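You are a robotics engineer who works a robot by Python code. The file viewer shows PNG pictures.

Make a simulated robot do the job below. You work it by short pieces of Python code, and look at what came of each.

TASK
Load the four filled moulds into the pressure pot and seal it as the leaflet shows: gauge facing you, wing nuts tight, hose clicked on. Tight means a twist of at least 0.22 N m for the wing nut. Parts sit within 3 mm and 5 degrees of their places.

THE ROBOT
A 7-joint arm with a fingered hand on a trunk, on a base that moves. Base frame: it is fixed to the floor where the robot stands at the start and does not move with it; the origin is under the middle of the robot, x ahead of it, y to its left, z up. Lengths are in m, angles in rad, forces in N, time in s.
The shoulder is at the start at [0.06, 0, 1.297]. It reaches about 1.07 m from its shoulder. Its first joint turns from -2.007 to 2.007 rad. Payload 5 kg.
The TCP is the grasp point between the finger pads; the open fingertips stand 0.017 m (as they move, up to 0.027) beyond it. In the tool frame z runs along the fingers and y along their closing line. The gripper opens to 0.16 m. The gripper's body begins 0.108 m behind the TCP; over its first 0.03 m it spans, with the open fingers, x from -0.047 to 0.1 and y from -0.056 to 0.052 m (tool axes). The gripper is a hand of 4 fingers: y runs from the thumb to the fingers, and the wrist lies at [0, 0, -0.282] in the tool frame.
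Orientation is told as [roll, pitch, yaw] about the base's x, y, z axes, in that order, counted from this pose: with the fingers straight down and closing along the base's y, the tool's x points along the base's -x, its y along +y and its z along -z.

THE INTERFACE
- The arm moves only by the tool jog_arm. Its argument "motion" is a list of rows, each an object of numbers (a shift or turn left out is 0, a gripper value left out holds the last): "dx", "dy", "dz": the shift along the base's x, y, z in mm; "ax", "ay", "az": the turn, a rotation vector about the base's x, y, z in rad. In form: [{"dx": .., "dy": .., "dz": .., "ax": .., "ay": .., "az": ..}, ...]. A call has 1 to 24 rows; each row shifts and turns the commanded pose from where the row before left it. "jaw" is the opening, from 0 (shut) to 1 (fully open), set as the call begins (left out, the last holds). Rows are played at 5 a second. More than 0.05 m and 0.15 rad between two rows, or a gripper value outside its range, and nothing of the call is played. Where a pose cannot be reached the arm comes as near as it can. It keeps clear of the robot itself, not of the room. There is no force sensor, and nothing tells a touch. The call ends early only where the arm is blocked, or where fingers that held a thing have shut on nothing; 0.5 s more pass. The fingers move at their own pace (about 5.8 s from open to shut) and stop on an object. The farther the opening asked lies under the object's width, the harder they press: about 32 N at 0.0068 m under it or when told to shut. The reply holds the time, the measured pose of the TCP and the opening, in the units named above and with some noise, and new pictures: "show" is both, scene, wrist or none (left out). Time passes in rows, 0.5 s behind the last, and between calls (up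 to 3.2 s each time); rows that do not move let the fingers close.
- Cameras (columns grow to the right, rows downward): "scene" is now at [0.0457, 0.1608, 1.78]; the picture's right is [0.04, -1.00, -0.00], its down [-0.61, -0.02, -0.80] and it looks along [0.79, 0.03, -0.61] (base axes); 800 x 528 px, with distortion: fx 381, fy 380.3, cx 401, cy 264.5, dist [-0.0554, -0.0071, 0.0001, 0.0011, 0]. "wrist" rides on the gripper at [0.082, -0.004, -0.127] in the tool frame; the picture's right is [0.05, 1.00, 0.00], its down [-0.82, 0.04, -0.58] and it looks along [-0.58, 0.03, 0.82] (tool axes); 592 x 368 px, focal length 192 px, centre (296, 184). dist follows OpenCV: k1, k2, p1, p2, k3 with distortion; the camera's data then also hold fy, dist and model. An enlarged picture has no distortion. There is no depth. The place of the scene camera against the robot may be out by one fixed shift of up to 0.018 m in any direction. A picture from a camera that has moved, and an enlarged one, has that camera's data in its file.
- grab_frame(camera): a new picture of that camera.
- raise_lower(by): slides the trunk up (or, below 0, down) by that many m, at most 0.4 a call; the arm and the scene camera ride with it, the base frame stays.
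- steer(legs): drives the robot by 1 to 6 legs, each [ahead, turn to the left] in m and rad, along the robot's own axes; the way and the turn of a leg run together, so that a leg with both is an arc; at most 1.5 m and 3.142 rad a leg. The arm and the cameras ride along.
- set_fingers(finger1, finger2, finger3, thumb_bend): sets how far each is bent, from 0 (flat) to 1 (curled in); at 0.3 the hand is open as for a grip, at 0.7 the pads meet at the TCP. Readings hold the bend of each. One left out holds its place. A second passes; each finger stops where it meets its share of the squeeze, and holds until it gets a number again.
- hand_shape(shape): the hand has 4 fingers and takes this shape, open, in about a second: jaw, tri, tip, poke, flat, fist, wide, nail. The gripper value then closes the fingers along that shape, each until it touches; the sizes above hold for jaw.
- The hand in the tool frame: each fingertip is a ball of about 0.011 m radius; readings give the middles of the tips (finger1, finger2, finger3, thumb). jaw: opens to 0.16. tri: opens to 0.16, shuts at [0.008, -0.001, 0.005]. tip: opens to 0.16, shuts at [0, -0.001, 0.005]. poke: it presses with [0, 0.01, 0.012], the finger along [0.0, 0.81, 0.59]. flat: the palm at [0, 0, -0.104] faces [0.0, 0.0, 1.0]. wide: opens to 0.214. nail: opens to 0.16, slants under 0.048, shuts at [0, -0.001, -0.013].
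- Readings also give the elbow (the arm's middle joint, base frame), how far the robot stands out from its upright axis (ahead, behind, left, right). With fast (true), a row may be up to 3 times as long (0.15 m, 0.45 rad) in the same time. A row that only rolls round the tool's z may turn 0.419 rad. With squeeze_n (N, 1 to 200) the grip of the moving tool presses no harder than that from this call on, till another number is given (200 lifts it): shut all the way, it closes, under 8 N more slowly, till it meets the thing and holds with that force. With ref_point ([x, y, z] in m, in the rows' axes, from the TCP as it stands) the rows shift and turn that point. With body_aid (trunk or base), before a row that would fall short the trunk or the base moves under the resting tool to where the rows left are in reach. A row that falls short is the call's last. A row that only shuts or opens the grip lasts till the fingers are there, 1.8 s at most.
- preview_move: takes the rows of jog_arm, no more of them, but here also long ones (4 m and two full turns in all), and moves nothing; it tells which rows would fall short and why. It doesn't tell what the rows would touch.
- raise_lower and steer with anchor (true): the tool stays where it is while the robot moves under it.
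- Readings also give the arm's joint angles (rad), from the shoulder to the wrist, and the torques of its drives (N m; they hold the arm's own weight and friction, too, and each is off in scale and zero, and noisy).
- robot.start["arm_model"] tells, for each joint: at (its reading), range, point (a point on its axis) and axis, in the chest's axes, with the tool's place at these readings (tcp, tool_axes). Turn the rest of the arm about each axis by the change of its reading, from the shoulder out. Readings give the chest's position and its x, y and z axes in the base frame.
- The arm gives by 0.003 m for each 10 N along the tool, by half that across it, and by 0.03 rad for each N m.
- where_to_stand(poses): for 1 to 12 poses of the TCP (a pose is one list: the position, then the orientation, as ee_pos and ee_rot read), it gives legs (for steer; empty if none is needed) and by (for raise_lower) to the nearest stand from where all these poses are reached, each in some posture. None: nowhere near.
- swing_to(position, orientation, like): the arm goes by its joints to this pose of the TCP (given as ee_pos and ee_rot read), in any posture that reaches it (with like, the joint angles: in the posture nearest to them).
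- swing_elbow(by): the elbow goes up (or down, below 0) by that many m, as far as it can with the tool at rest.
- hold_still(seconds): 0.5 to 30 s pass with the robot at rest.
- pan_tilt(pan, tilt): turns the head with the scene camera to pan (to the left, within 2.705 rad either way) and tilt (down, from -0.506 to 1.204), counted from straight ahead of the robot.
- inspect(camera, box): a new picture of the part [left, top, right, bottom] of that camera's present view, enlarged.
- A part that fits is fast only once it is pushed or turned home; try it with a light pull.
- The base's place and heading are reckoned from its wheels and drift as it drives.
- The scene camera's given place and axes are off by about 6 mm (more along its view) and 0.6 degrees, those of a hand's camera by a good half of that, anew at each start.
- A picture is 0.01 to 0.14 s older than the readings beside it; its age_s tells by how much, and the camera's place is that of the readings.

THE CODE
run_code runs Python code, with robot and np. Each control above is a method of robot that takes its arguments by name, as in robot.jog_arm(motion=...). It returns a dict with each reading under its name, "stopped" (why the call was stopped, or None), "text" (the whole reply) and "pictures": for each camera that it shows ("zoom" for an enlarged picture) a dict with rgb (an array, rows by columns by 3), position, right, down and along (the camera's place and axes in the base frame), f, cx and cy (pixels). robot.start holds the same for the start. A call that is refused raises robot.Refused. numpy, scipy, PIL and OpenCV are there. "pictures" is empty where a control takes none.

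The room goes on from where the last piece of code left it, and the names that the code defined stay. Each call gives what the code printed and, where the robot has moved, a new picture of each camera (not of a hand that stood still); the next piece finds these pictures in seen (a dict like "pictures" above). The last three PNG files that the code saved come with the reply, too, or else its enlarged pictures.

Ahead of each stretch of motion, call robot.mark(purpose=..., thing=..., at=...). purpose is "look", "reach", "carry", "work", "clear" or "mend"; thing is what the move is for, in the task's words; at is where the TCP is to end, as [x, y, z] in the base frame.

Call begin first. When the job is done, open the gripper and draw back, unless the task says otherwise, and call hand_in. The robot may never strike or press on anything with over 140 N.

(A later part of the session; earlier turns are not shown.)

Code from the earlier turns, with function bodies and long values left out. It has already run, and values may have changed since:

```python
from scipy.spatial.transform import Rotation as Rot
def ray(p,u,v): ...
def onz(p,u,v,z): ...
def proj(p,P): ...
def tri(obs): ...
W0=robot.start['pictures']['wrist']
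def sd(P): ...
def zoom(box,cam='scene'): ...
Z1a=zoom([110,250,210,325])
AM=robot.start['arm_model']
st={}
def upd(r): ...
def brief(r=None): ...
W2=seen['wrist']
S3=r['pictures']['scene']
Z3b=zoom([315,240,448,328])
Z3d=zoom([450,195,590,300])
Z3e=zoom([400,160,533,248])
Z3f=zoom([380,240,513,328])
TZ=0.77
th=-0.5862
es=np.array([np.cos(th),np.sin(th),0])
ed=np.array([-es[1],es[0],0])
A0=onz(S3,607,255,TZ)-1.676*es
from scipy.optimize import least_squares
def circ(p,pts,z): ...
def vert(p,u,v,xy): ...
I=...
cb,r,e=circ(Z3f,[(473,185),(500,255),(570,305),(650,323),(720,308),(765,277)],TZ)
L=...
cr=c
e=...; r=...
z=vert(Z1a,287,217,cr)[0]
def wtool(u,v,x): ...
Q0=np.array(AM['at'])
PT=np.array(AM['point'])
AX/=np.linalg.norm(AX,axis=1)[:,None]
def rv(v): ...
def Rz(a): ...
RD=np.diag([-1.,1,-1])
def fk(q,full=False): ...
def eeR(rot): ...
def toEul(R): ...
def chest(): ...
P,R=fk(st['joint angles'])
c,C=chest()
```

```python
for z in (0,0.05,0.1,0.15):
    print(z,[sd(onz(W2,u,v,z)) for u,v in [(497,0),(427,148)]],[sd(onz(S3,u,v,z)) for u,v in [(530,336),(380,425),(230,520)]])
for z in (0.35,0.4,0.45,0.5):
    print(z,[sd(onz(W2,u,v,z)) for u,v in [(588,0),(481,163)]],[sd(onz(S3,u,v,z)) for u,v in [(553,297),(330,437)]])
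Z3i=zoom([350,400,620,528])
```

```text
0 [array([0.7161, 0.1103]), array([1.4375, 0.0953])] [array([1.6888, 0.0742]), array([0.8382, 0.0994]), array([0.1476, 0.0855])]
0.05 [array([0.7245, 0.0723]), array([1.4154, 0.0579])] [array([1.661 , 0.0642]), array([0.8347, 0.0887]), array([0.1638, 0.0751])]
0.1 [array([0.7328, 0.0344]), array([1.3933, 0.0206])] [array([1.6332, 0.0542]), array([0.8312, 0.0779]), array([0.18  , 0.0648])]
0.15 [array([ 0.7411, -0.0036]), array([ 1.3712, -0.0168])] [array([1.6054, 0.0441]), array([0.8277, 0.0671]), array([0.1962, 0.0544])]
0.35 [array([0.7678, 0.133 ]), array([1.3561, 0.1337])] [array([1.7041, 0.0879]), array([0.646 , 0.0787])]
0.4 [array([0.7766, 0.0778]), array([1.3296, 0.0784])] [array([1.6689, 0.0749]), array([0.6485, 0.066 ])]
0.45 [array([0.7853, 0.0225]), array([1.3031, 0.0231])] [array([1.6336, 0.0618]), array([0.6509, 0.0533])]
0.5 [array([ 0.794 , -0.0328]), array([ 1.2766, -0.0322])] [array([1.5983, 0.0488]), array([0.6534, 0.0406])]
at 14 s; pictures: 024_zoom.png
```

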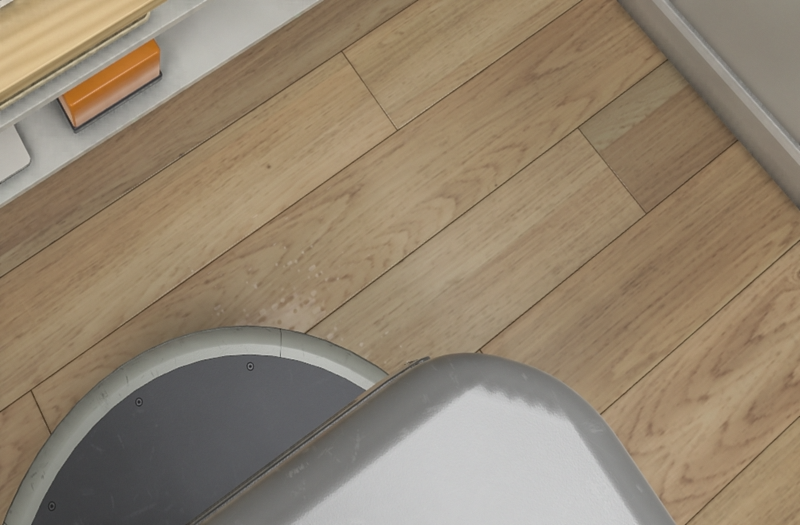

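```python
def W(s,d,z): 
    P=A0+es*s+ed*d;P[2]=z;return P
robot.mark(purpose='reach',thing='stand in front of the pressure pot',at=list(W(1.49,-0.02,1.057)))
r=robot.steer(legs=[[0.261,0],[0.355,1.599]]);brief(r)
r=upd(robot.pan_tilt(pan=-0.2,tilt=1.1))
S4=r['pictures']['scene']
print({a:b for a,b in S4.items() if a!='rgb'},st['stands out'])
```

```text
stopped None | t 19.4 pos [1.5641, -0.7078, 1.057] rot [0.001, 0.0, 0.906] w 0.079
  q [1.152, 0.234, 0.276, 2.417, -0.281, 0.583, -2.489] tau [-0.98, -12.32, -1.25, -8.11, -0.11, 0.18, 0.14]
  base [1.1778, -0.7621, 0.908] chest [1.18, -0.7601, 1.2971] bend [0.5, 0.5, 0.5, 0.5]
{'position': array([ 1.0755, -0.6625,  1.7391]), 'right': array([ 0.6476, -0.762 ,  0.    ]), 'down': array([-0.6787, -0.5768, -0.4546]), 'along': array([ 0.3463,  0.2944, -0.8907]), 'f': 381.0, 'cx': 401.0, 'cy': 264.5, 'fy': 380.3, 'dist': array([-0.0554, -0.0071,  0.0001,  0.0011,  0.    ]), 'model': 'radial', 'age_s': 0.125} [0.345, 0.302, 0.345, 0.364]
at 21 s; pictures: scene, wrist
```

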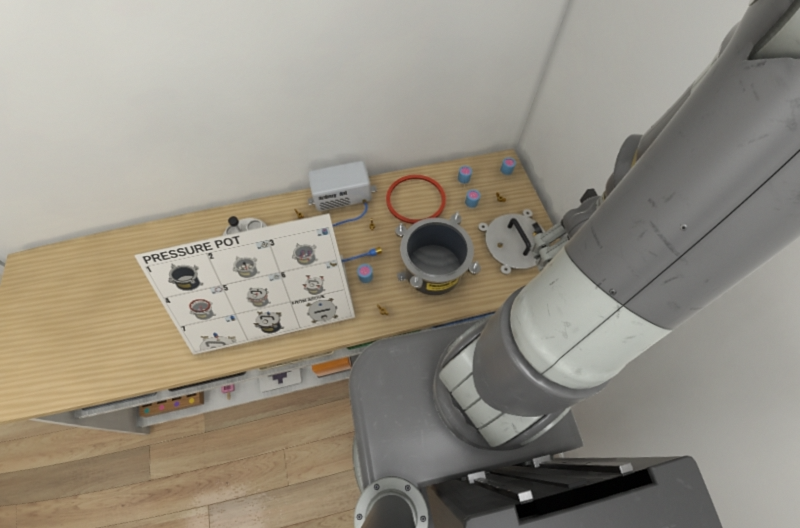

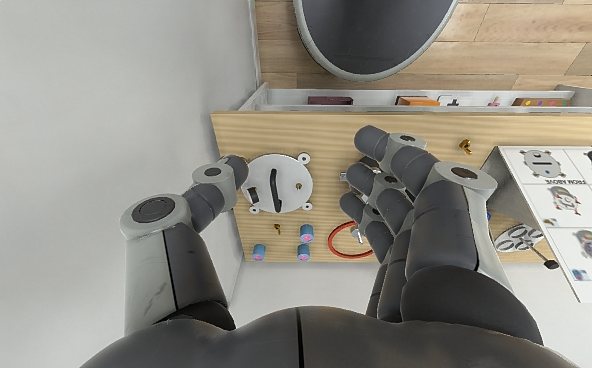

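```python
W4=seen['wrist']
def zc(u,v,w=133,cam='scene'):
    h=w*(0.66 if cam=='scene' else 368/592)
    Wd,Hd=(800,528) if cam=='scene' else (592,368)
    u=min(max(u,w/2),Wd-w/2);v=min(max(v,h/2),Hd-h/2)
    r=robot.inspect(camera=cam,box=[int(round(b)) for b in (u-w/2,v-h/2,u+w/2,v+h/2)])
    p=r['pictures']['zoom'];p['cam']=cam;p['st']=dict(st);return p
Z4a=zc(437,255);Z4b=zc(440,195,140);Z4c=zc(500,215,175)
A=onz(S4,20,418,TZ);B=onz(S4,495,311,TZ);C=onz(S4,9,256,TZ);D=onz(S4,516,149,TZ)
print(A,B,C,D,np.arctan2(*(B-A)[[1,0]]),np.arctan2(*(D-C)[[1,0]]),np.linalg.norm(D-C))
print(robot.inspect.__doc__, Z4a.keys())
```

```text
[0.4783 0.1183 0.77  ] [ 1.5089 -0.6267  0.77  ] [0.6729 0.6217 0.77  ] [ 2.0454 -0.3539  0.77  ] -0.6258845786754096 -0.6180002916108132 1.683937201715614
None dict_keys(['position', 'right', 'down', 'along', 'f', 'cx', 'cy', 'age_s', 'rgb', 'cam', 'st'])
at 21 s; pictures: 028_zoom.png, 029_zoom.png, 030_zoom.png
```

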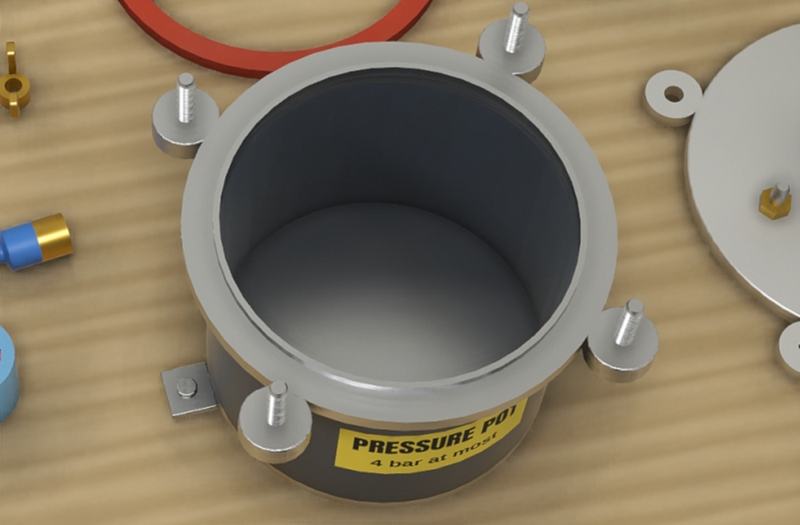

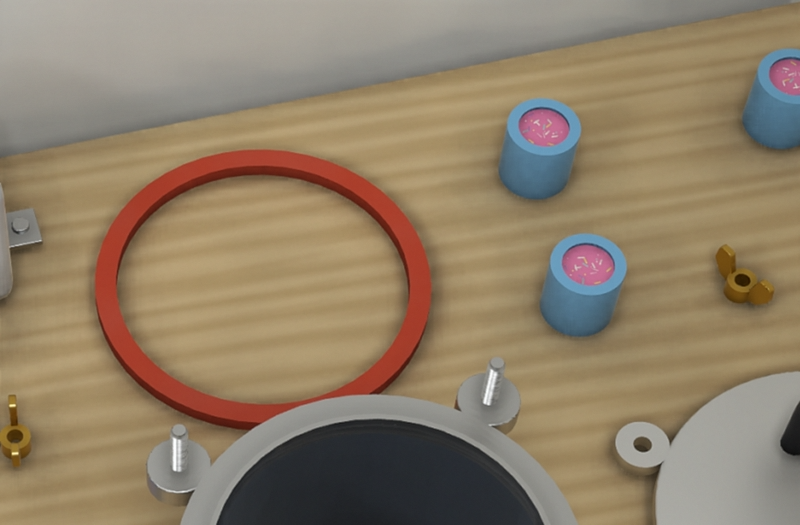

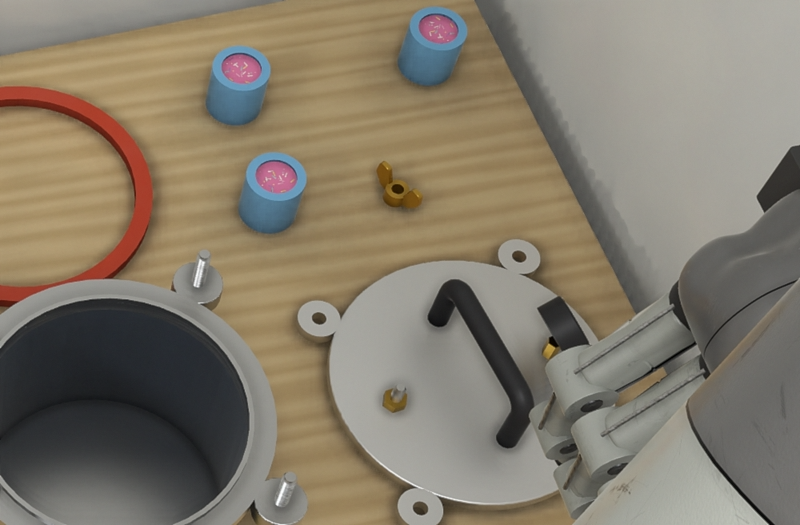

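```python
Z4d=zc(365,260,185);Z4e=zc(265,225);Z4w=zc(285,210,190,'wrist')
```

```text
at 21 s; pictures: 031_zoom.png, 032_zoom.png, 033_zoom.png
```

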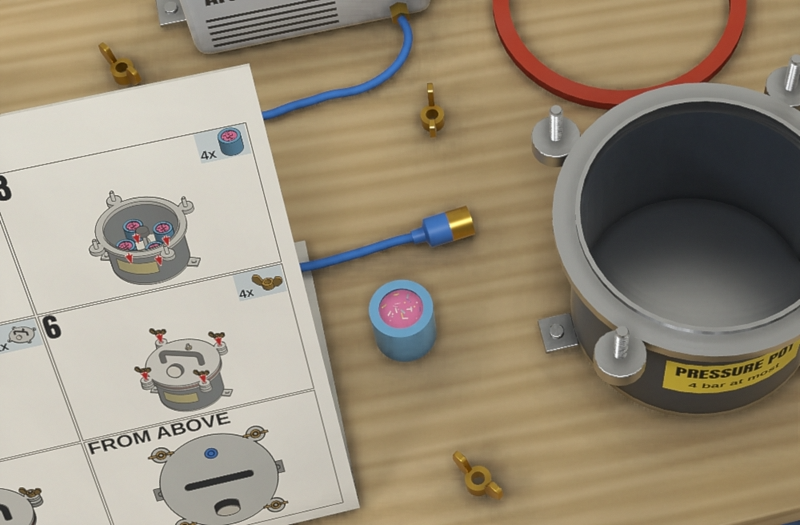

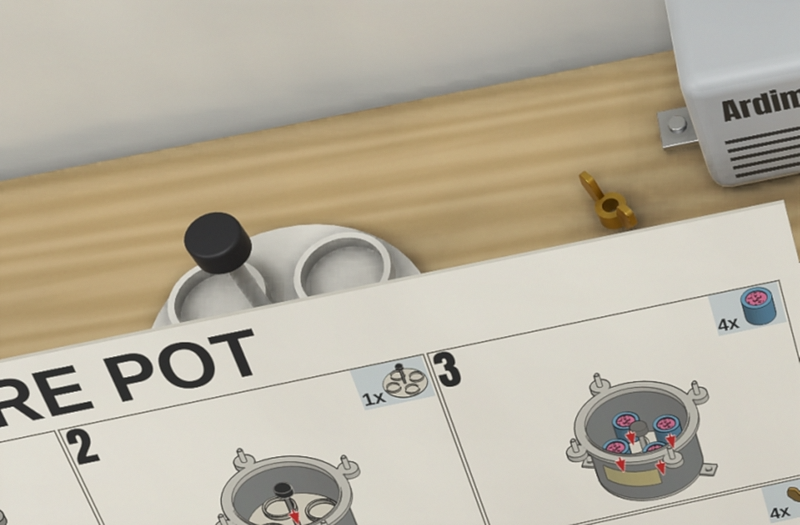

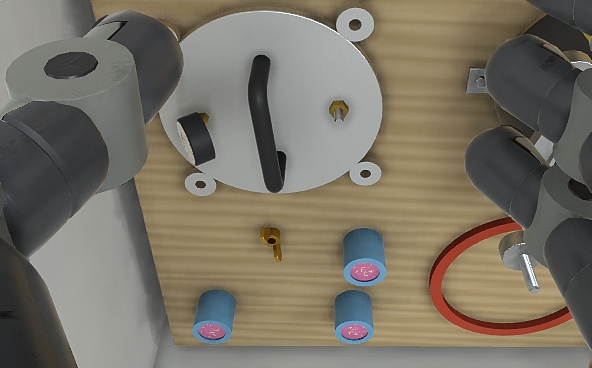

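```python
Z4x=zc(530,245,100,'wrist');Z4y=zc(480,150,100,'wrist')
print({a:b for a,b in Z4x.items() if a not in('rgb','st')})
```

```text
{'position': array([ 1.5164, -0.7761,  1.1847]), 'right': array([-0.817 ,  0.5767, -0.0008]), 'down': array([0.4701, 0.6669, 0.5781]), 'along': array([ 0.3339,  0.4719, -0.816 ]), 'f': 1137.8, 'cx': -1089.3, 'cy': -177.1, 'age_s': 0.116, 'cam': 'wrist'}
at 21 s; pictures: 034_zoom.png, 035_zoom.png
```

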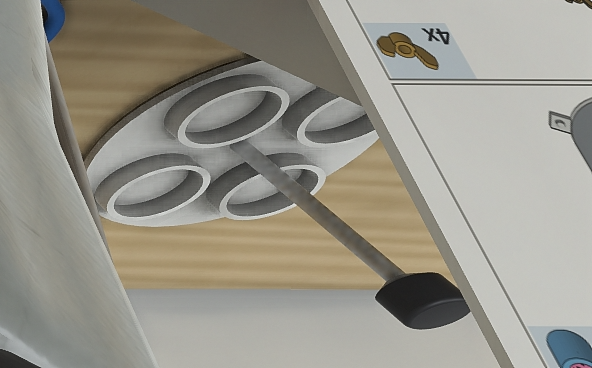

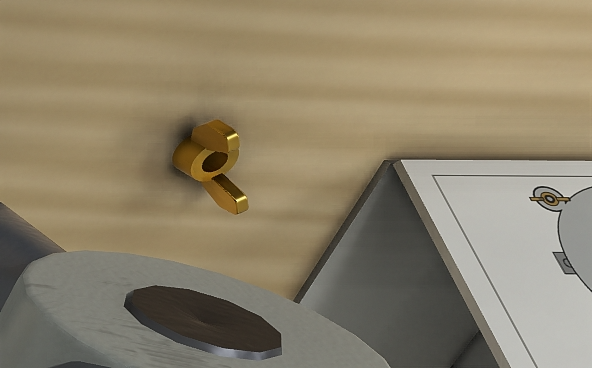

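```python
th=-0.622;es=np.array([np.cos(th),np.sin(th),0]);ed=np.array([-es[1],es[0],0])
A0=onz(S4,516,149,TZ)-1.68*es-0.533*ed;A0[2]=0
RT=np.c_[es,ed,[0,0,1]]
def T_(P): return (np.array(P)-A0)@RT
def W(s,d=None,z=None):
    v=np.array(s,float) if d is None else np.array([s,d,z],float)
    return A0+RT@v
F={'lugBL':[(Z4c,319,318),(Z4w,365.5,174)],'lugBR':[(Z4c,519,256),(Z4w,200,184.5)],'lugFL':[(Z4c,420,508),(Z4w,355,24)],'nip':[(Z4c,401,388),(Z4w,340,120)],
'nutR':[(Z4c,398,188),(Z4w,271.5,240)],'m1':[(Z4c,438,27),(Z4w,212,332.5)],'m2':[(Z4c,241,67),(Z4w,354.5,332)],'m3':[(Z4c,276,175),(Z4w,365,271.5)],
'studBR':[(Z4a,520,9),(Z4w,534,289)],'nutF':[(Z4d,478,478),(Z4y,215,161)],'knob':[(Z4e,215,235),(Z4x,431,314)],'ringBR':[(Z4e,341,273),(Z4x,157,194)],'cornerB':[(S4,516,149),(Z4w,173,346)]}
for k,o in F.items():
    X,e=tri(o);print(k,T_(X),e)
c,C=chest();print('chest',T_(c),'shoulder',T_(c+C@[0.06,0,0]),np.arctan2(C[1,0],C[0,0])-th,'tcp',T_(st['ee_pos']))
print('wall R',[T_(onz(W4,u,v,0)) for u,v in [(254,2),(259,75)]],[T_(onz(W4,u,v,0.08)) for u,v in [(248,2),(254,75)]],'front corner',T_(onz(W4,210,113.5,TZ)))
print('room corner',tri([(S4,545,75),(W4,233,292)]))
o1,d1=ray(S4,545,75);o2,d2=ray(W4,233,292);t=np.linalg.solve(np.c_[d1[:2],-d2[:2]],(o2-o1)[:2]);print(T_(o1+t[0]*d1))
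print('chest front',[T_(onz(S4,u,v,1.2)) for u,v in [(380,338),(470,320),(350,380)]])
```

```text
lugBL [1.4619 0.2602 0.7683] [0.0023, 0.0023]
lugBR [1.62   0.2822 0.7582] [0.0008, 0.0008]
lugFL [1.4764 0.1064 0.7672] [0.0043, 0.0043]
nip [1.4875 0.1846 0.7869] [0.0034, 0.0034]
nutR [1.5542 0.352  0.7663] [0.0016, 0.0016]
m1 [1.6202 0.4619 0.7978] [0.0005, 0.0005]
m2 [1.4668 0.457  0.801 ] [0.0011, 0.0011]
m3 [1.4598 0.3605 0.7993] [0.0021, 0.0021]
studBR [1.3509 0.2346 0.9165] [0.0027, 0.0027]
nutF [1.1093 0.0649 0.7808] [0.0046, 0.0046]
knob [0.7634 0.3866 0.8759] [0.0025, 0.0025]
ringBR [0.7922 0.4188 0.7838] [0.0025, 0.0025]
cornerB [1.6797 0.5331 0.7695] [0.0005, 0.0005]
chest [ 1.2134 -0.3017  1.2971] shoulder [ 1.216  -0.2417  1.2971] 1.5272539381786794 tcp [ 1.495  -0.0353  1.0571]
wall R [array([ 1.6882, -0.286 ,  0.    ]), array([1.6956, 0.0026, 0.    ])] [array([ 1.7005, -0.2745,  0.08  ]), array([ 1.7073, -0.0053,  0.08  ])] front corner [ 1.6762 -0.0045  0.77  ]
room corner (array([ 2.2393, -0.2721,  0.8477]), [0.0658, 0.0658])
[1.7039 0.5552 1.0388]
chest front [array([ 1.0796, -0.1248,  1.2   ]), array([ 1.2149, -0.1304,  1.2   ]), array([ 1.0261, -0.1732,  1.2   ])]
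at 21 s; pictures: none, as the robot has not moved
```

```python
print(W4['position'],Z4w['position'],Z4x['position'],S4['position'],Z4a['position'])
for i in range(3):
    r=robot.grab_frame(camera='wrist');print(r.keys(),r['pictures']['wrist']['position'],r['pictures']['wrist']['along'])
def camR(p): return np.c_[p['right'],p['down'],p['along']]
for p,s in ((W0,robot.start),(W4,st)):
    R=eeR(s['ee_rot']);print(R.T@(p['position']-np.array(s['ee_pos'])),(R.T@camR(p)).T)
print(st['fingertips'])
Z4f=zc(375,175,170,'wrist');Z4g=zc(215,185,130,'wrist')
print(robot.preview_move(motion=[dict(dx=10)]))
```

```text
[ 1.5164 -0.7761  1.1847] [ 1.5164 -0.7761  1.1847] [ 1.5164 -0.7761  1.1847] [ 1.0755 -0.6625  1.7391] [ 1.0755 -0.6625  1.7391]
dict_keys(['stopped', 'text', 'taken', 'pictures']) [ 1.5164 -0.7761  1.1847] [ 0.3339  0.4719 -0.816 ]
dict_keys(['stopped', 'text', 'taken', 'pictures']) [ 1.5164 -0.7761  1.1847] [ 0.3339  0.4719 -0.816 ]
dict_keys(['stopped', 'text', 'taken', 'pictures']) [ 1.5164 -0.7761  1.1847] [ 0.3339  0.4719 -0.816 ]
[ 0.0841 -0.0067 -0.1253] [[ 0.0495  0.9989 -0.0011]
 [-0.8169  0.0399 -0.5754]
 [-0.5747  0.0294  0.8179]]
[ 0.0829 -0.0045 -0.1276] [[ 0.0501  0.9988  0.0018]
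 [-0.8149  0.042  -0.5781]
 [-0.5774  0.0275  0.816 ]]
[[0.0297, 0.0498, 0.0059], [-0.0002, 0.0503, 0.0064], [-0.0294, 0.0497, 0.0062], [-0.0007, -0.0517, 0.0045]]
{'stopped': None, 'text': 'every row is in reach\nfingertips at the last pose, as now bent (base frame): [[1.516, -0.701, 1.052], [1.535, -0.677, 1.052], [1.553, -0.653, 1.052], [1.615, -0.74, 1.054]]', 'every row is in reach': '', 'fingertips at the last pose, as now bent (base frame)': [[1.516, -0.701, 1.052], [1.535, -0.677, 1.052], [1.553, -0.653, 1.052], [1.615, -0.74, 1.054]], 'pictures': {}}
at 21 s; pictures: scene, wrist, 039_zoom.png, 040_zoom.png
```

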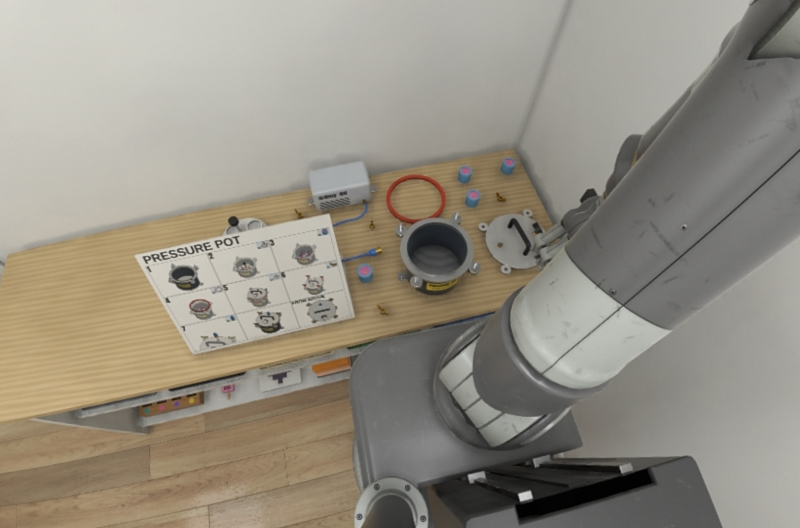

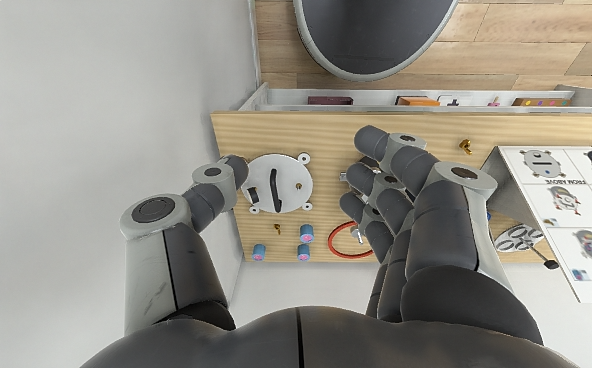

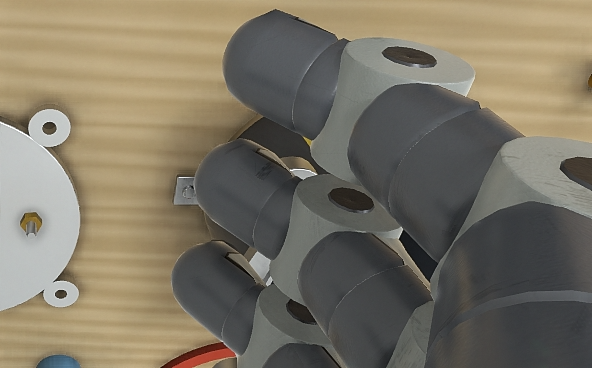

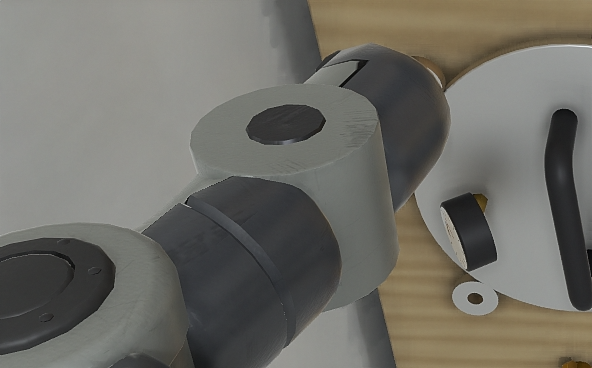

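```python
from scipy.spatial.transform import Slerp
from scipy.ndimage import gaussian_filter1d
# everything below is in the table frame (s,d,z)
def Rh(psi,tilt=0.,roll=0.):
    # tilt>0 leans the wrist toward the camera side (+x tool); roll>0 leans it toward the fingers (+y tool)
    return Rz(psi)@RD@rv([0,-tilt,0])@rv([roll,0,0])
CH=[]
def meas():
    c,C=chest();CH.append(np.r_[c,np.arctan2(C[1,0],C[0,0])]) if (not CH or not np.allclose(CH[-1][:3],c,atol=1e-7,rtol=0)) else None
    m=np.mean(CH,0);zs=[x[2] for x in CH if abs(x[2]-c[2])<0.004];cm=np.r_[m[:2],np.mean(zs)];Cm=Rz(m[3])
    P,R=fk(st['joint angles']);P1=T_(cm+Cm@P);R1=RT.T@Cm@R
    P2=T_(st['ee_pos']);R2=RT.T@eeR(st['ee_rot'])
    return P1,R1,P2,R2
def pose():
    P1,R1,P2,R2=meas();return (P1+P2)/2,Rot.from_matrix([R1,R2]).mean().as_matrix()
cmd={};cmd['P'],cmd['R']=pose()
def plan(wps,v=0.045,w=0.135,blend=1.0,P0=None,R0=None,vend=None):
    Ps=[cmd['P'] if P0 is None else P0];Rs=[cmd['R'] if R0 is None else R0];ts=[0]
    for wp in wps:
        P=np.array(wp[0],float);R=Rs[-1] if wp[1] is None else wp[1];vv=wp[2] if len(wp)>2 else v
        dt=max(np.linalg.norm(P-Ps[-1])/vv,Rot.from_matrix(R@Rs[-1].T).magnitude()/w,1e-3)
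        Ps.append(P);Rs.append(R);ts.append(ts[-1]+dt)
    Ps=np.array(Ps);sl=Slerp(ts,Rot.from_matrix(Rs));Tt=ts[-1]
    n=int(np.ceil(Tt+2*blend-1e-6));out=[]
    for k in range(1,n+1):
        t=-blend+(Tt+2*blend)*k/n;tt=np.clip(t+np.linspace(-blend,blend,21),0,Tt)
        out.append((np.array([np.interp(tt,ts,Ps[:,j]).mean() for j in range(3)]),sl(tt).mean().as_matrix()))
    out[-1]=(Ps[-1],Rs[-1]);return out
def rows(path,P=None,R=None):
    P=cmd['P'] if P is None else P;R=cmd['R'] if R is None else R;o=[]
    for p,r in path:
        d=RT@(p-P)*1000;a=RT@Rot.from_matrix(r@R.T).as_rotvec()
        o.append(dict(dx=float(d[0]),dy=float(d[1]),dz=float(d[2]),ax=float(a[0]),ay=float(a[1]),az=float(a[2])));P,R=p,r
    return o
LOG=[]
def rep():
    P1,R1,P2,R2=meas();P,R=pose()
    print('t',st['clock'],'stop',st.get('stopped'),'| cmd',cmd['P'],'fk-cmd',((P1-cmd['P'])*1000).round(1),'ee-cmd',((P2-cmd['P'])*1000).round(1),'rot err',(Rot.from_matrix(R@cmd['R'].T).as_rotvec()).round(3),'w',st['gripper_width'])
    print('   q',st['joint angles'],'tau',st['joint torques'],'chest z',st['chest position'][2],'elbow',T_(st['elbow']).round(3))
def play(path,quiet=False,**kw):
    for i in range(0,len(path),24):
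        seg=path[i:i+24];r=robot.jog_arm(motion=rows(seg),**kw);upd(r);kw.pop('jaw',None)
        cmd['P'],cmd['R']=seg[-1];LOG.append((dict(cmd),dict(st)))
        if r['stopped']:
            print('STOPPED',r['text']);rep();raise RuntimeError('stopped')
    if not quiet: rep()
    return r
def go(wps,v=0.045,w=0.135,blend=1.0,**kw): return play(plan(wps,v,w,blend),**kw)
def prev(wps,**kw):
    p=plan(wps,**kw);k=int(np.ceil(len(p)/24));q=p[::-1][::k][::-1];print(len(p),'rows:',robot.preview_move(motion=rows(q))['text'].split('\nfingertips')[0])
def mark(purpose,thing,P): robot.mark(purpose=purpose,thing=thing,at=[float(x) for x in W(P)])
print(cmd, Rh(1.528), Rh(2.2,0.17)[:,2])
knob=np.array([0.765,0.387,0.866])
prev([([1.30,0.30,1.04],Rh(1.7,0.1)),([1.10,0.385,1.04],Rh(2.0,0.17)),(knob+[0,0,0.10],Rh(2.2,0.2)),(knob,None)])
```

```text
{'P': array([ 1.4954, -0.0352,  1.0573]), 'R': array([[-0.0423, -0.9991, -0.0004],
       [-0.9991,  0.0423, -0.0001],
       [ 0.0001,  0.0004, -1.    ]])} [[-0.0428 -0.9991  0.    ]
 [-0.9991  0.0428  0.    ]
 [ 0.      0.     -1.    ]] [-0.0996  0.1368 -0.9856]
26 rows: every row is in reach
at 21 s; pictures: scene, wrist
```

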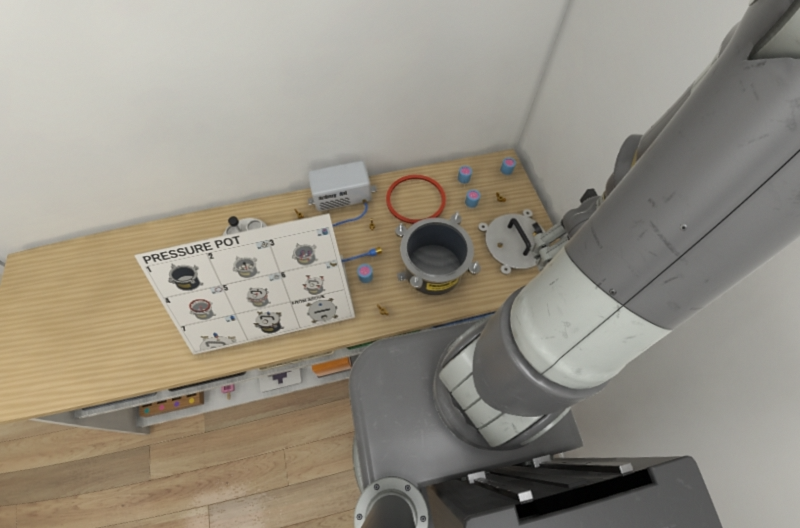

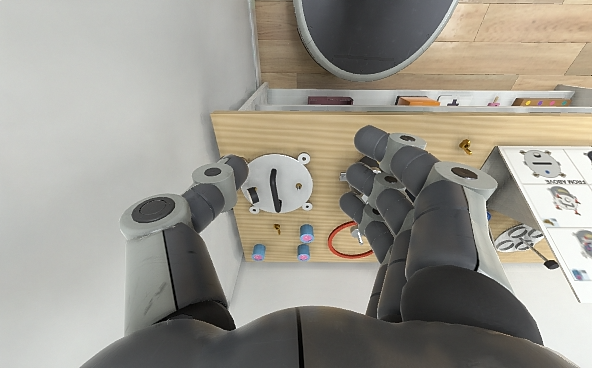

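```python
V=[dict(st=dict(st),cmd=dict(cmd),pose=pose(),pic=W4)]
mark('reach','rack',knob)
upd(robot.hand_shape(shape='tip'));print(st['fingertips'],st['bend'])
go([([1.30,0.24,1.03],Rh(1.65,0.0))],v=0.035,jaw=0.28)
print(st['fingertips'],st['bend'])
```

```text
[[0.0302, 0.1203, -0.0112], [-0.0003, 0.0901, 0.0063], [-0.0303, 0.1198, -0.0103], [0.0003, -0.0904, 0.0048]] [0.06, 0.3, 0.06, 0.31]
t 25.0 stop None | cmd [1.3  0.24 1.03] fk-cmd [ 0.2 -0.4 -1.3] ee-cmd [-0.4 -0.7 -0.6] rot err [-0.001 -0.002 -0.002] w 0.0436
   q [0.408, 0.559, 0.332, 1.997, -0.49, 0.735, -1.761] tau [-1.17, -19.69, 0.82, -8.9, -0.09, -0.08, 0.1] chest z 1.2971 elbow [ 1.306 -0.021  1.604]
[[0.0304, 0.12, -0.0101], [0.0007, 0.0325, 0.0068], [-0.0299, 0.1202, -0.0102], [-0.0003, -0.0351, 0.0043]] [0.05, 0.59, 0.05, 0.59]
at 25 s; pictures: scene, wrist
```

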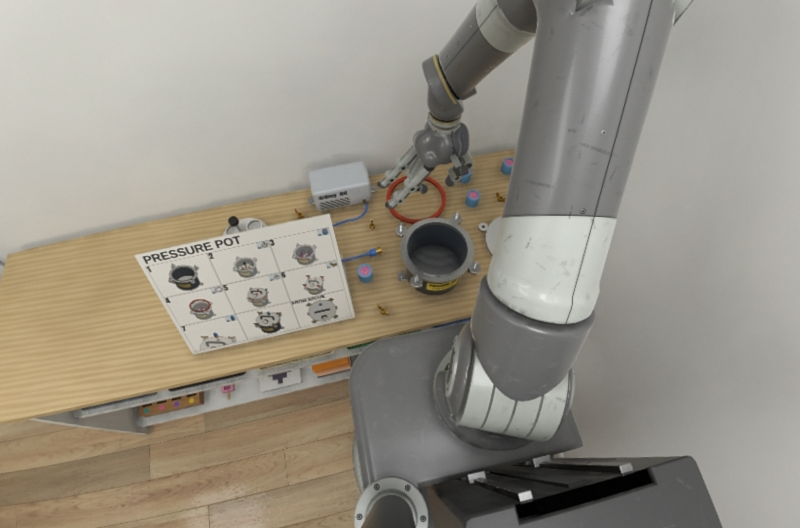

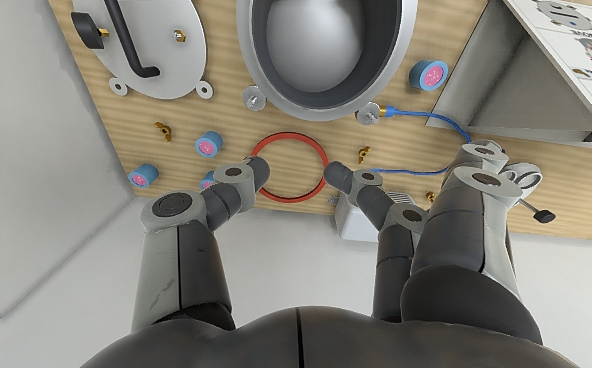

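```python
def view(name):
    v=dict(name=name,st=dict(st),cmd=dict(cmd),pose=pose());V.append(v);return v
V[0]['name']='v4'
def zw(u,v,w=200):
    p=zc(u,v,w,'wrist');p['vi']=len(V)-1;return p
for p in (W4,Z4w,Z4x,Z4y,Z4f,Z4g): p['vi']=0;p['cam']='wrist'
view('v5');W5=seen['wrist'];W5['vi']=1;W5['cam']='wrist';S5=seen['scene']
Z5s=zc(430,160,160)
Z5a=zw(190,120,240);Z5b=zw(380,130,240)
```

```text
at 25 s; pictures: 048_zoom.png, 049_zoom.png, 050_zoom.png
```

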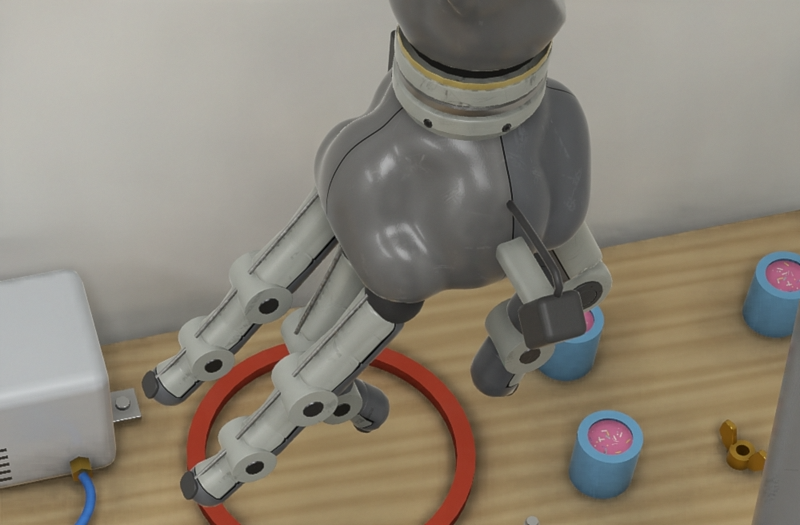

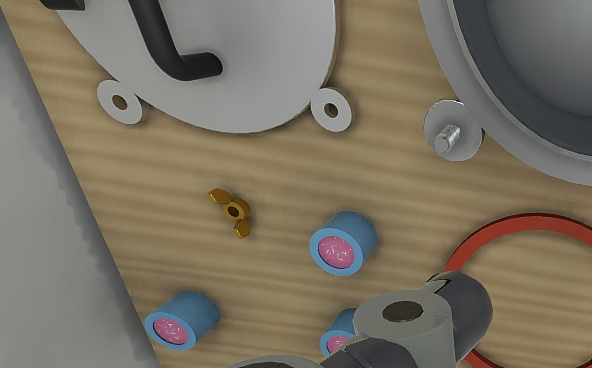

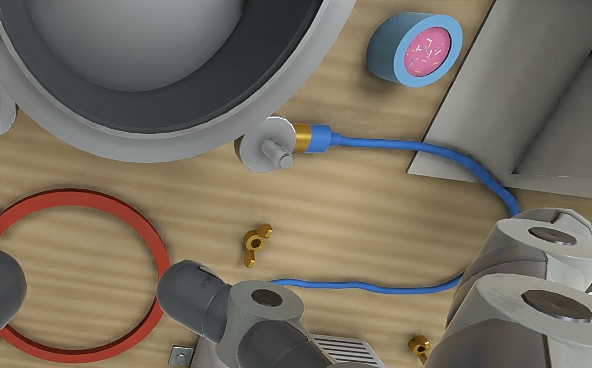

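```python
Z5c=zw(520,190,140);Z5d=zw(320,70,220);Z5e=zw(295,175,200)
```

```text
at 25 s; pictures: 051_zoom.png, 052_zoom.png, 053_zoom.png
```

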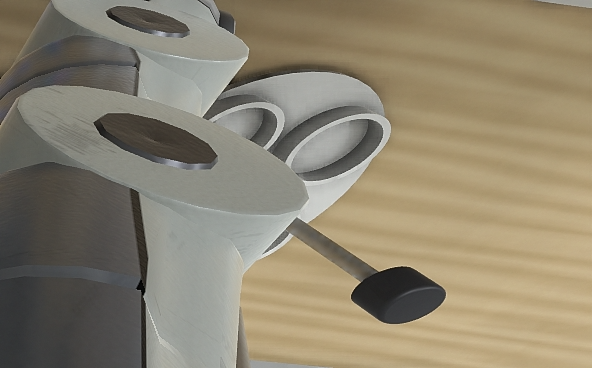

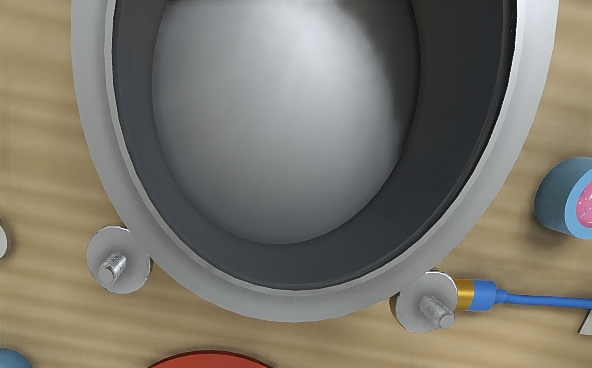

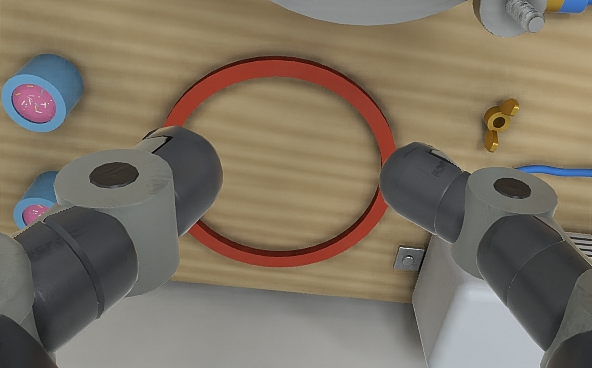

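```python
WC_P=np.array([0.0828,-0.0047,-0.1268])
WC_R=Rot.from_matrix([eeR(robot.start['ee_rot']).T@camR(W0),V[0]['pose'][1].T@RT.T@camR(W4),V[1]['pose'][1].T@RT.T@camR(W5)]).mean().as_matrix()
SC_P=T_((S4['position']+S5['position'])/2);SC_R=RT.T@Rot.from_matrix([camR(S4),camR(S5)]).mean().as_matrix()
print(T_(S4['position']),T_(S5['position']))
S4['cam']=S5['cam']='scene'
cal=dict(w=np.zeros(6),s=np.zeros(6),v={})
def nray(p,u,v):
    q=dict(p);q.update(position=[0,0,0],right=[1,0,0],down=[0,1,0],along=[0,0,1]);return ray(q,u,v)[1]
def vpose(vi,c=None):
    c=c or cal;P,R=V[vi]['pose'];e=c['v'].get(vi)
    if e is None: return P,R
    dR=rv(e[3:]);piv=P-0.2*R[:,2]
    return piv+dR@(P-piv)+e[:3],dR@R
def wcam(c=None):
    c=c or cal;return WC_P+c['w'][:3],WC_R@rv(c['w'][3:])
def campose(p,c=None):
    c=c or cal
    if p['cam']=='scene': return SC_P+c['s'][:3]+[0,0,p.get('dz',0)],SC_R@rv(c['s'][3:])
    P,R=vpose(p['vi'],c);a,b=wcam(c);return P+R@a,R@b
def C_(p):
    o,R=campose(p);q=dict(p);q.update(position=o,right=R[:,0],down=R[:,1],along=R[:,2]);return q
def Ctool(p):
    o,R=wcam();q=dict(p);q.update(position=o,right=R[:,0],down=R[:,1],along=R[:,2]);return q
F['lugBL'].append((Z5a,331.5,110));F['lugBR'].append((Z5a,120,102.5));F['nutR'].append((Z5a,233,211.5));F['m1'].append((Z5a,171,330.5));F['m3'].append((Z5a,336,251))
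F['studBR'].append((Z5d,105.5,274));F['knob'].append((Z5c,413,304))
F['studBL']=[(Z4a,186,80),(Z5d,447,321)];F['nutH']=[(Z4b,16,437),(Z5e,499,122.5)];F['m4']=[(Z4d,401,307),(Z5b,429,51)];F['bolt3']=[(Z4b,20,225),(Z5e,409,260)]
F['nutC']=[(Z4e,611,205),(Z5b,421.5,348)];F.pop('cornerB');F['plate']=[(Z4d,305,241),(Z5b,408,173)]
TP={'f1PIP':(1,[(Z5s,313,409),(Z5c,155,140)]),'f1DIP':(1,[(Z5s,255,467),(Z5c,147,19)]),'f2DIP':(1,[(Z5s,342,410),(Z5e,511,187)]),'thDIP':(1,[(Z5s,529,356),(Z5e,114,173)]),'thPIP':(1,[(Z5s,589,292),(W5,172,206)])}
ft0=np.array(V[0]['st']['fingertips']);ft1=np.array(V[1]['st']['fingertips'])
SP=[(Z5e,ft1[3],1,[(200,138),(215,152),(223,172),(219,193)]),(Z5e,ft1[1],0,[(380,180),(384,162),(398,148),(385,198)]),
(Z4f,ft0[0],0,[(223,68),(229,42),(250,19),(229,88)]),(Z4f,ft0[1],0,[(194,188),(202,160),(222,144),(201,207)]),(Z4f,ft0[2],0,[(171,283),(178,258),(198,244),(179,302)]),(Z4g,ft0[3],1,[(418,62),(441,85),(451,120),(444,152)])]
SAMEZ=[['lugBL','lugBR','lugFL'],['m1','m2','m3','m4'],['nutR','nutF','nutH','nutC'],['studBR','studBL']]
PTS={}
def BA(verbose=True):
    names=list(F);tn=list(TP)
    vis=sorted({p['vi'] for o in list(F.values())+[t[1] for t in TP.values()] for p,_,_ in o if p['cam']=='wrist'})
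    ob={k:[(p,nray(p,u,v)) for p,u,v in o] for k,o in list(F.items())+[(k,t[1]) for k,t in TP.items()]}
    sp=[(c,i,np.array([nray(p,u,v) for u,v in pts])) for p,c,i,pts in SP]
    X0=[tri([(C_(p),u,v) for p,u,v in o])[0] for o in list(F.values())+[t[1] for t in TP.values()]]
    x0=np.r_[cal['w'],cal['s'],0.011,0.0132,np.zeros(6*len(vis)),np.ravel(X0)];al=names+tn
    def unp(x): return dict(w=x[:6],s=x[6:12],r=x[12:14],v={vi:x[14+6*i:20+6*i] for i,vi in enumerate(vis)}),x[14+6*len(vis):].reshape(-1,3)
    def res(x,show=False):
        c,X=unp(x);o=[c['w'][:3]/.004,c['w'][3:]/.007,c['s'][:3]/.012,c['s'][3:]/.012,(c['r']-[.011,.0132])/.0004]
        for e in c['v'].values(): o+=[e[:3]/.0006,e[3:]/.0012]
        cache={}
        for k,Xk in zip(al,X):
            rr=[]
            for p,d in ob[k]:
                key=(p['cam'],p.get('vi') if p['cam']=='wrist' else p.get('dz',0))
                if key not in cache: cache[key]=campose(p,c)
                a,R=cache[key];l=R.T@(Xk-a);e=np.cross(l,d);rr.append(np.linalg.norm(e))
                o.append(e/(0.0004 if p['cam']=='scene' else 0.0001+0.001*np.linalg.norm(l)))
            if show: print(k,Xk if k in F else (vpose(TP[k][0],c)[1].T@(Xk-vpose(TP[k][0],c)[0])),(np.array(rr)*1000).round(1))
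        a,R=wcam(c)
        for cc,i,D in sp:
            e=np.linalg.norm(np.cross(R.T@(cc-a),D),axis=1)-c['r'][i];o.append(e/.001)
            if show=='all': print('sph',(e*1000).round(1))
        for g in SAMEZ:
            z=np.array([X[al.index(k)][2] for k in g]);o.append((z-z.mean())/.0002)
        return np.concatenate(o)
    s=least_squares(res,x0,x_scale=0.001,loss='soft_l1',f_scale=2);c,X=unp(s.x);cal.update(c);PTS.update(dict(zip(al,X)))
    sg=np.sqrt(np.diag(np.linalg.inv(s.jac.T@s.jac)))
    if verbose: res(s.x,verbose)
    print('cost',s.cost,'w',c['w'],'+-',sg[:6],'\ns',c['s'],'+-',sg[6:12],c['r'])
    if verbose: print({k:(v*1000).round(1) for k,v in c['v'].items()})
BA('all')
```

```text
[ 1.0716 -0.2829  1.7391] [ 1.0717 -0.2827  1.7391]
lugBL [1.4626 0.2384 0.7863] [0.2 0.7 0.1]
lugBR [1.6095 0.2525 0.7863] [0.4 0.7 0.3]
lugFL [1.4765 0.0914 0.7863] [0.2 0.3]
nip [1.4867 0.1649 0.8067] [0.1 0.2]
nutR [1.5495 0.3231 0.7886] [0.1 0.6 0.3]
m1 [1.612  0.4276 0.8177] [0.2 0.5 0.9]
m2 [1.467  0.427  0.8177] [0.1 0.4]
m3 [1.4602 0.3331 0.8177] [0.6 0.6 0.6]
studBR [1.3572 0.2162 0.9257] [0.4 0.2 0.3]
nutF [1.1209 0.0559 0.7886] [0.1 0.3]
knob [0.784  0.368  0.8818] [0.  0.9 0.4]
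ringBR [0.8123 0.3993 0.7922] [0.1 0.5]
studBL [1.2098 0.2163 0.9257] [0.1 0.1]
nutH [1.1492 0.3198 0.7886] [0.5 0.8]
m4 [1.0983 0.1665 0.8177] [0.2 0.4]
bolt3 [1.1804 0.4552 0.7855] [0.  0.1]
nutC [0.948  0.4099 0.7886] [0.1 0.2]
plate [1.047  0.248  0.7819] [0.3 0.6]
f1PIP [ 0.0409  0.075  -0.0586] [0.2 0.1]
f1DIP [ 0.04    0.101  -0.0267] [0.4 0.2]
f2DIP [ 0.0101  0.0487 -0.0104] [0. 0.]
thDIP [ 0.0136 -0.0426 -0.0175] [0.1 0. ]
thPIP [ 0.0053 -0.0713 -0.0431] [1.  0.3]
sph [-0.6 -0.   0.4  0.1]
sph [ 0.8  0.7 -0.   0.6]
sph [-0.3 -0.1  0.  -0.6]
sph [ 0.2  0.2 -0.  -0.2]
sph [-0.2 -0.2 -0.5 -0.7]
sph [-0.   0.2  0.  -0.3]
cost 18.87402370830106 w [-0.0018 -0.0008  0.0026 -0.0001  0.0012 -0.002 ] +- [0.001  0.0006 0.0014 0.0027 0.0026 0.0027] 
s [ 0.011  -0.0044 -0.0146 -0.0008  0.0015  0.0008] +- [0.0031 0.0029 0.0032 0.0029 0.0035 0.0027] [0.0109 0.0132]
{0: array([-0.1, -0.1,  0.1, -0.1,  0.5,  0.5]), 1: array([ 0.1,  0.1, -0.1,  0.2, -0.4, -0.4])}
at 25 s; pictures: none, as the robot has not moved
```

```python
TZ=0.779
def oz(p,u,v,h): return onz(C_(p),u,v,TZ+h)
def tr(*o): return tri([(C_(p),u,v) for p,u,v in o])
print('table back',oz(S4,9,256,0),oz(S4,516,149,0),oz(Z5e,300,292,0),'right',oz(Z5a,80,190,0),oz(W4,210,113.5,0))
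def vline(a,b):
    o1,d1=ray(C_(a[0]),*a[1:]);o2,d2=ray(C_(b[0]),*b[1:]);t=np.linalg.solve(np.c_[d1[:2],-d2[:2]],(o2-o1)[:2]);return o1+t[0]*d1
print('room corner',vline((S4,545,75),(W4,233,292)),vline((W5,60,265),(W4,233,292)),'floor/wall',onz(C_(W4),254,75,0.08))
print('leaf TR',tr((Z4d,248,65),(W4,576,302)),'BR',oz(Z4d,360,508,0.003),'TL',oz(S4,135,256,.27),'BL',oz(S4,193,355,0))
print('support',oz(Z5b,513,176,0.003),oz(Z5b,590,70,0.003),oz(W5,560,137,0.003))
print('compressor',oz(Z4e,722,187,0),oz(Z4b,5,300,0),oz(Z4e,690,140,0),[oz(S4,u,v,0.09) for u,v in [(309,170),(363,161),(368,182),(311,191)]])
print('gasket out',circ(C_(Z4b),[(96,285),(160,180),(262,150),(370,182),(431,282)],TZ+.007),circ(C_(Z5e),[(190,236),(277,267),(360,240)],TZ+.007))
print('gasket in',circ(C_(Z4b),[(116,285),(175,192),(262,166),(360,197),(411,282),(330,390),(262,405),(170,375)],TZ+.007),circ(C_(Z5e),[(200,107),(277,77),(360,115),(381,160),(350,226),(277,256),(205,230)],TZ+.007))
for h in (.115,.12,.125):
    print('rim in',circ(C_(Z4a),[(219,220),(270,112),(400,67),(520,108),(581,225),(530,338),(400,383),(275,338)],TZ+h),circ(C_(Z5d),[(113,50),(135,170),(200,260),(300,291),(400,255),(480,160),(516,30)],TZ+h))
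print('lid',circ(C_(Z4c),[(329,370),(360,295),(450,260),(370,465),(480,503)],TZ+.007))
print('handle feet',tr((Z4c,438,318),(Z5a,213,63)),oz(Z4c,438,317,.007),oz(Z4c,507,437,.007))
print('gauge',tr((Z4c,562,322),(Z4w,197,139)))
print('mould',circ(C_(Z4b),[(550,265),(588,234),(627,266),(590,295)],0.8177))
print('coupler',tr((Z4d,449,225),(Z5d,473,296)))
```

```text
table back [0.0368 0.5015 0.779 ] [1.6777 0.5066 0.779 ] [1.2659 0.5098 0.779 ] right [1.6721 0.3252 0.779 ] [ 1.6711 -0.006   0.779 ]
room corner [1.6894 0.5134 1.0538] [1.6955 0.5334 0.9539] floor/wall [ 1.7058 -0.0044  0.08  ]
leaf TR (array([1.0468, 0.2094, 1.0398]), [0.0006, 0.0006]) BR [1.0472 0.0571 0.782 ] TL [0.6347 0.2001 1.049 ] BL [0.6261 0.0577 0.779 ]
support [0.9628 0.2399 0.782 ] [0.9576 0.1633 0.782 ] [0.7674 0.2354 0.782 ]
compressor [1.0038 0.4144 0.779 ] [1.1626 0.4127 0.779 ] [0.9919 0.4481 0.779 ] [array([1.0048, 0.5   , 0.869 ]), array([1.1641, 0.4944, 0.869 ]), array([1.1624, 0.4137, 0.869 ]), array([1.0002, 0.4221, 0.869 ])]
gasket out (array([1.3   , 0.3854, 0.786 ]), np.float64(0.0902455656780628), np.float64(0.0008148157435075715)) (array([1.3009, 0.3847, 0.786 ]), np.float64(0.09305278738553902), np.float64(1.4391265956703592e-14))
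gasket in (array([1.2998, 0.3855, 0.786 ]), np.float64(0.0788198512174779), np.float64(0.0012972783802657345)) (array([1.3001, 0.3864, 0.786 ]), np.float64(0.07794533433179314), np.float64(0.00271980005165727))
rim in (array([1.2855, 0.1467, 0.894 ]), np.float64(0.07653623626966662), np.float64(0.0010605045967713028)) (array([1.2828, 0.1432, 0.894 ]), np.float64(0.07760604933596288), np.float64(0.000681558849093683))
rim in (array([1.2843, 0.1441, 0.899 ]), np.float64(0.07607547934328693), np.float64(0.0010541202373895303)) (array([1.2833, 0.1435, 0.899 ]), np.float64(0.07610913509960933), np.float64(0.0006684125138158303))
rim in (array([1.2831, 0.1415, 0.904 ]), np.float64(0.07561472241691804), np.float64(0.001047735877999209)) (array([1.2839, 0.1438, 0.904 ]), np.float64(0.07461222086324223), np.float64(0.0006552661785558939))
lid (array([1.5405, 0.1709, 0.786 ]), np.float64(0.09107612605052606), np.float64(0.0031179531212196243))
handle feet (array([1.5385, 0.2194, 0.7855]), [0.0004, 0.0004]) [1.5389 0.2201 0.786 ] [1.5481 0.1252 0.786 ]
gauge (array([1.6003, 0.182 , 0.8121]), [0.0014, 0.0014])
mould (array([1.4602, 0.3324, 0.8177]), np.float64(0.01996717304351349), np.float64(0.00017889921542426843))
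coupler (array([1.1407, 0.2301, 0.795 ]), [0.001, 0.001])
at 25 s; pictures: none, as the robot has not moved
```

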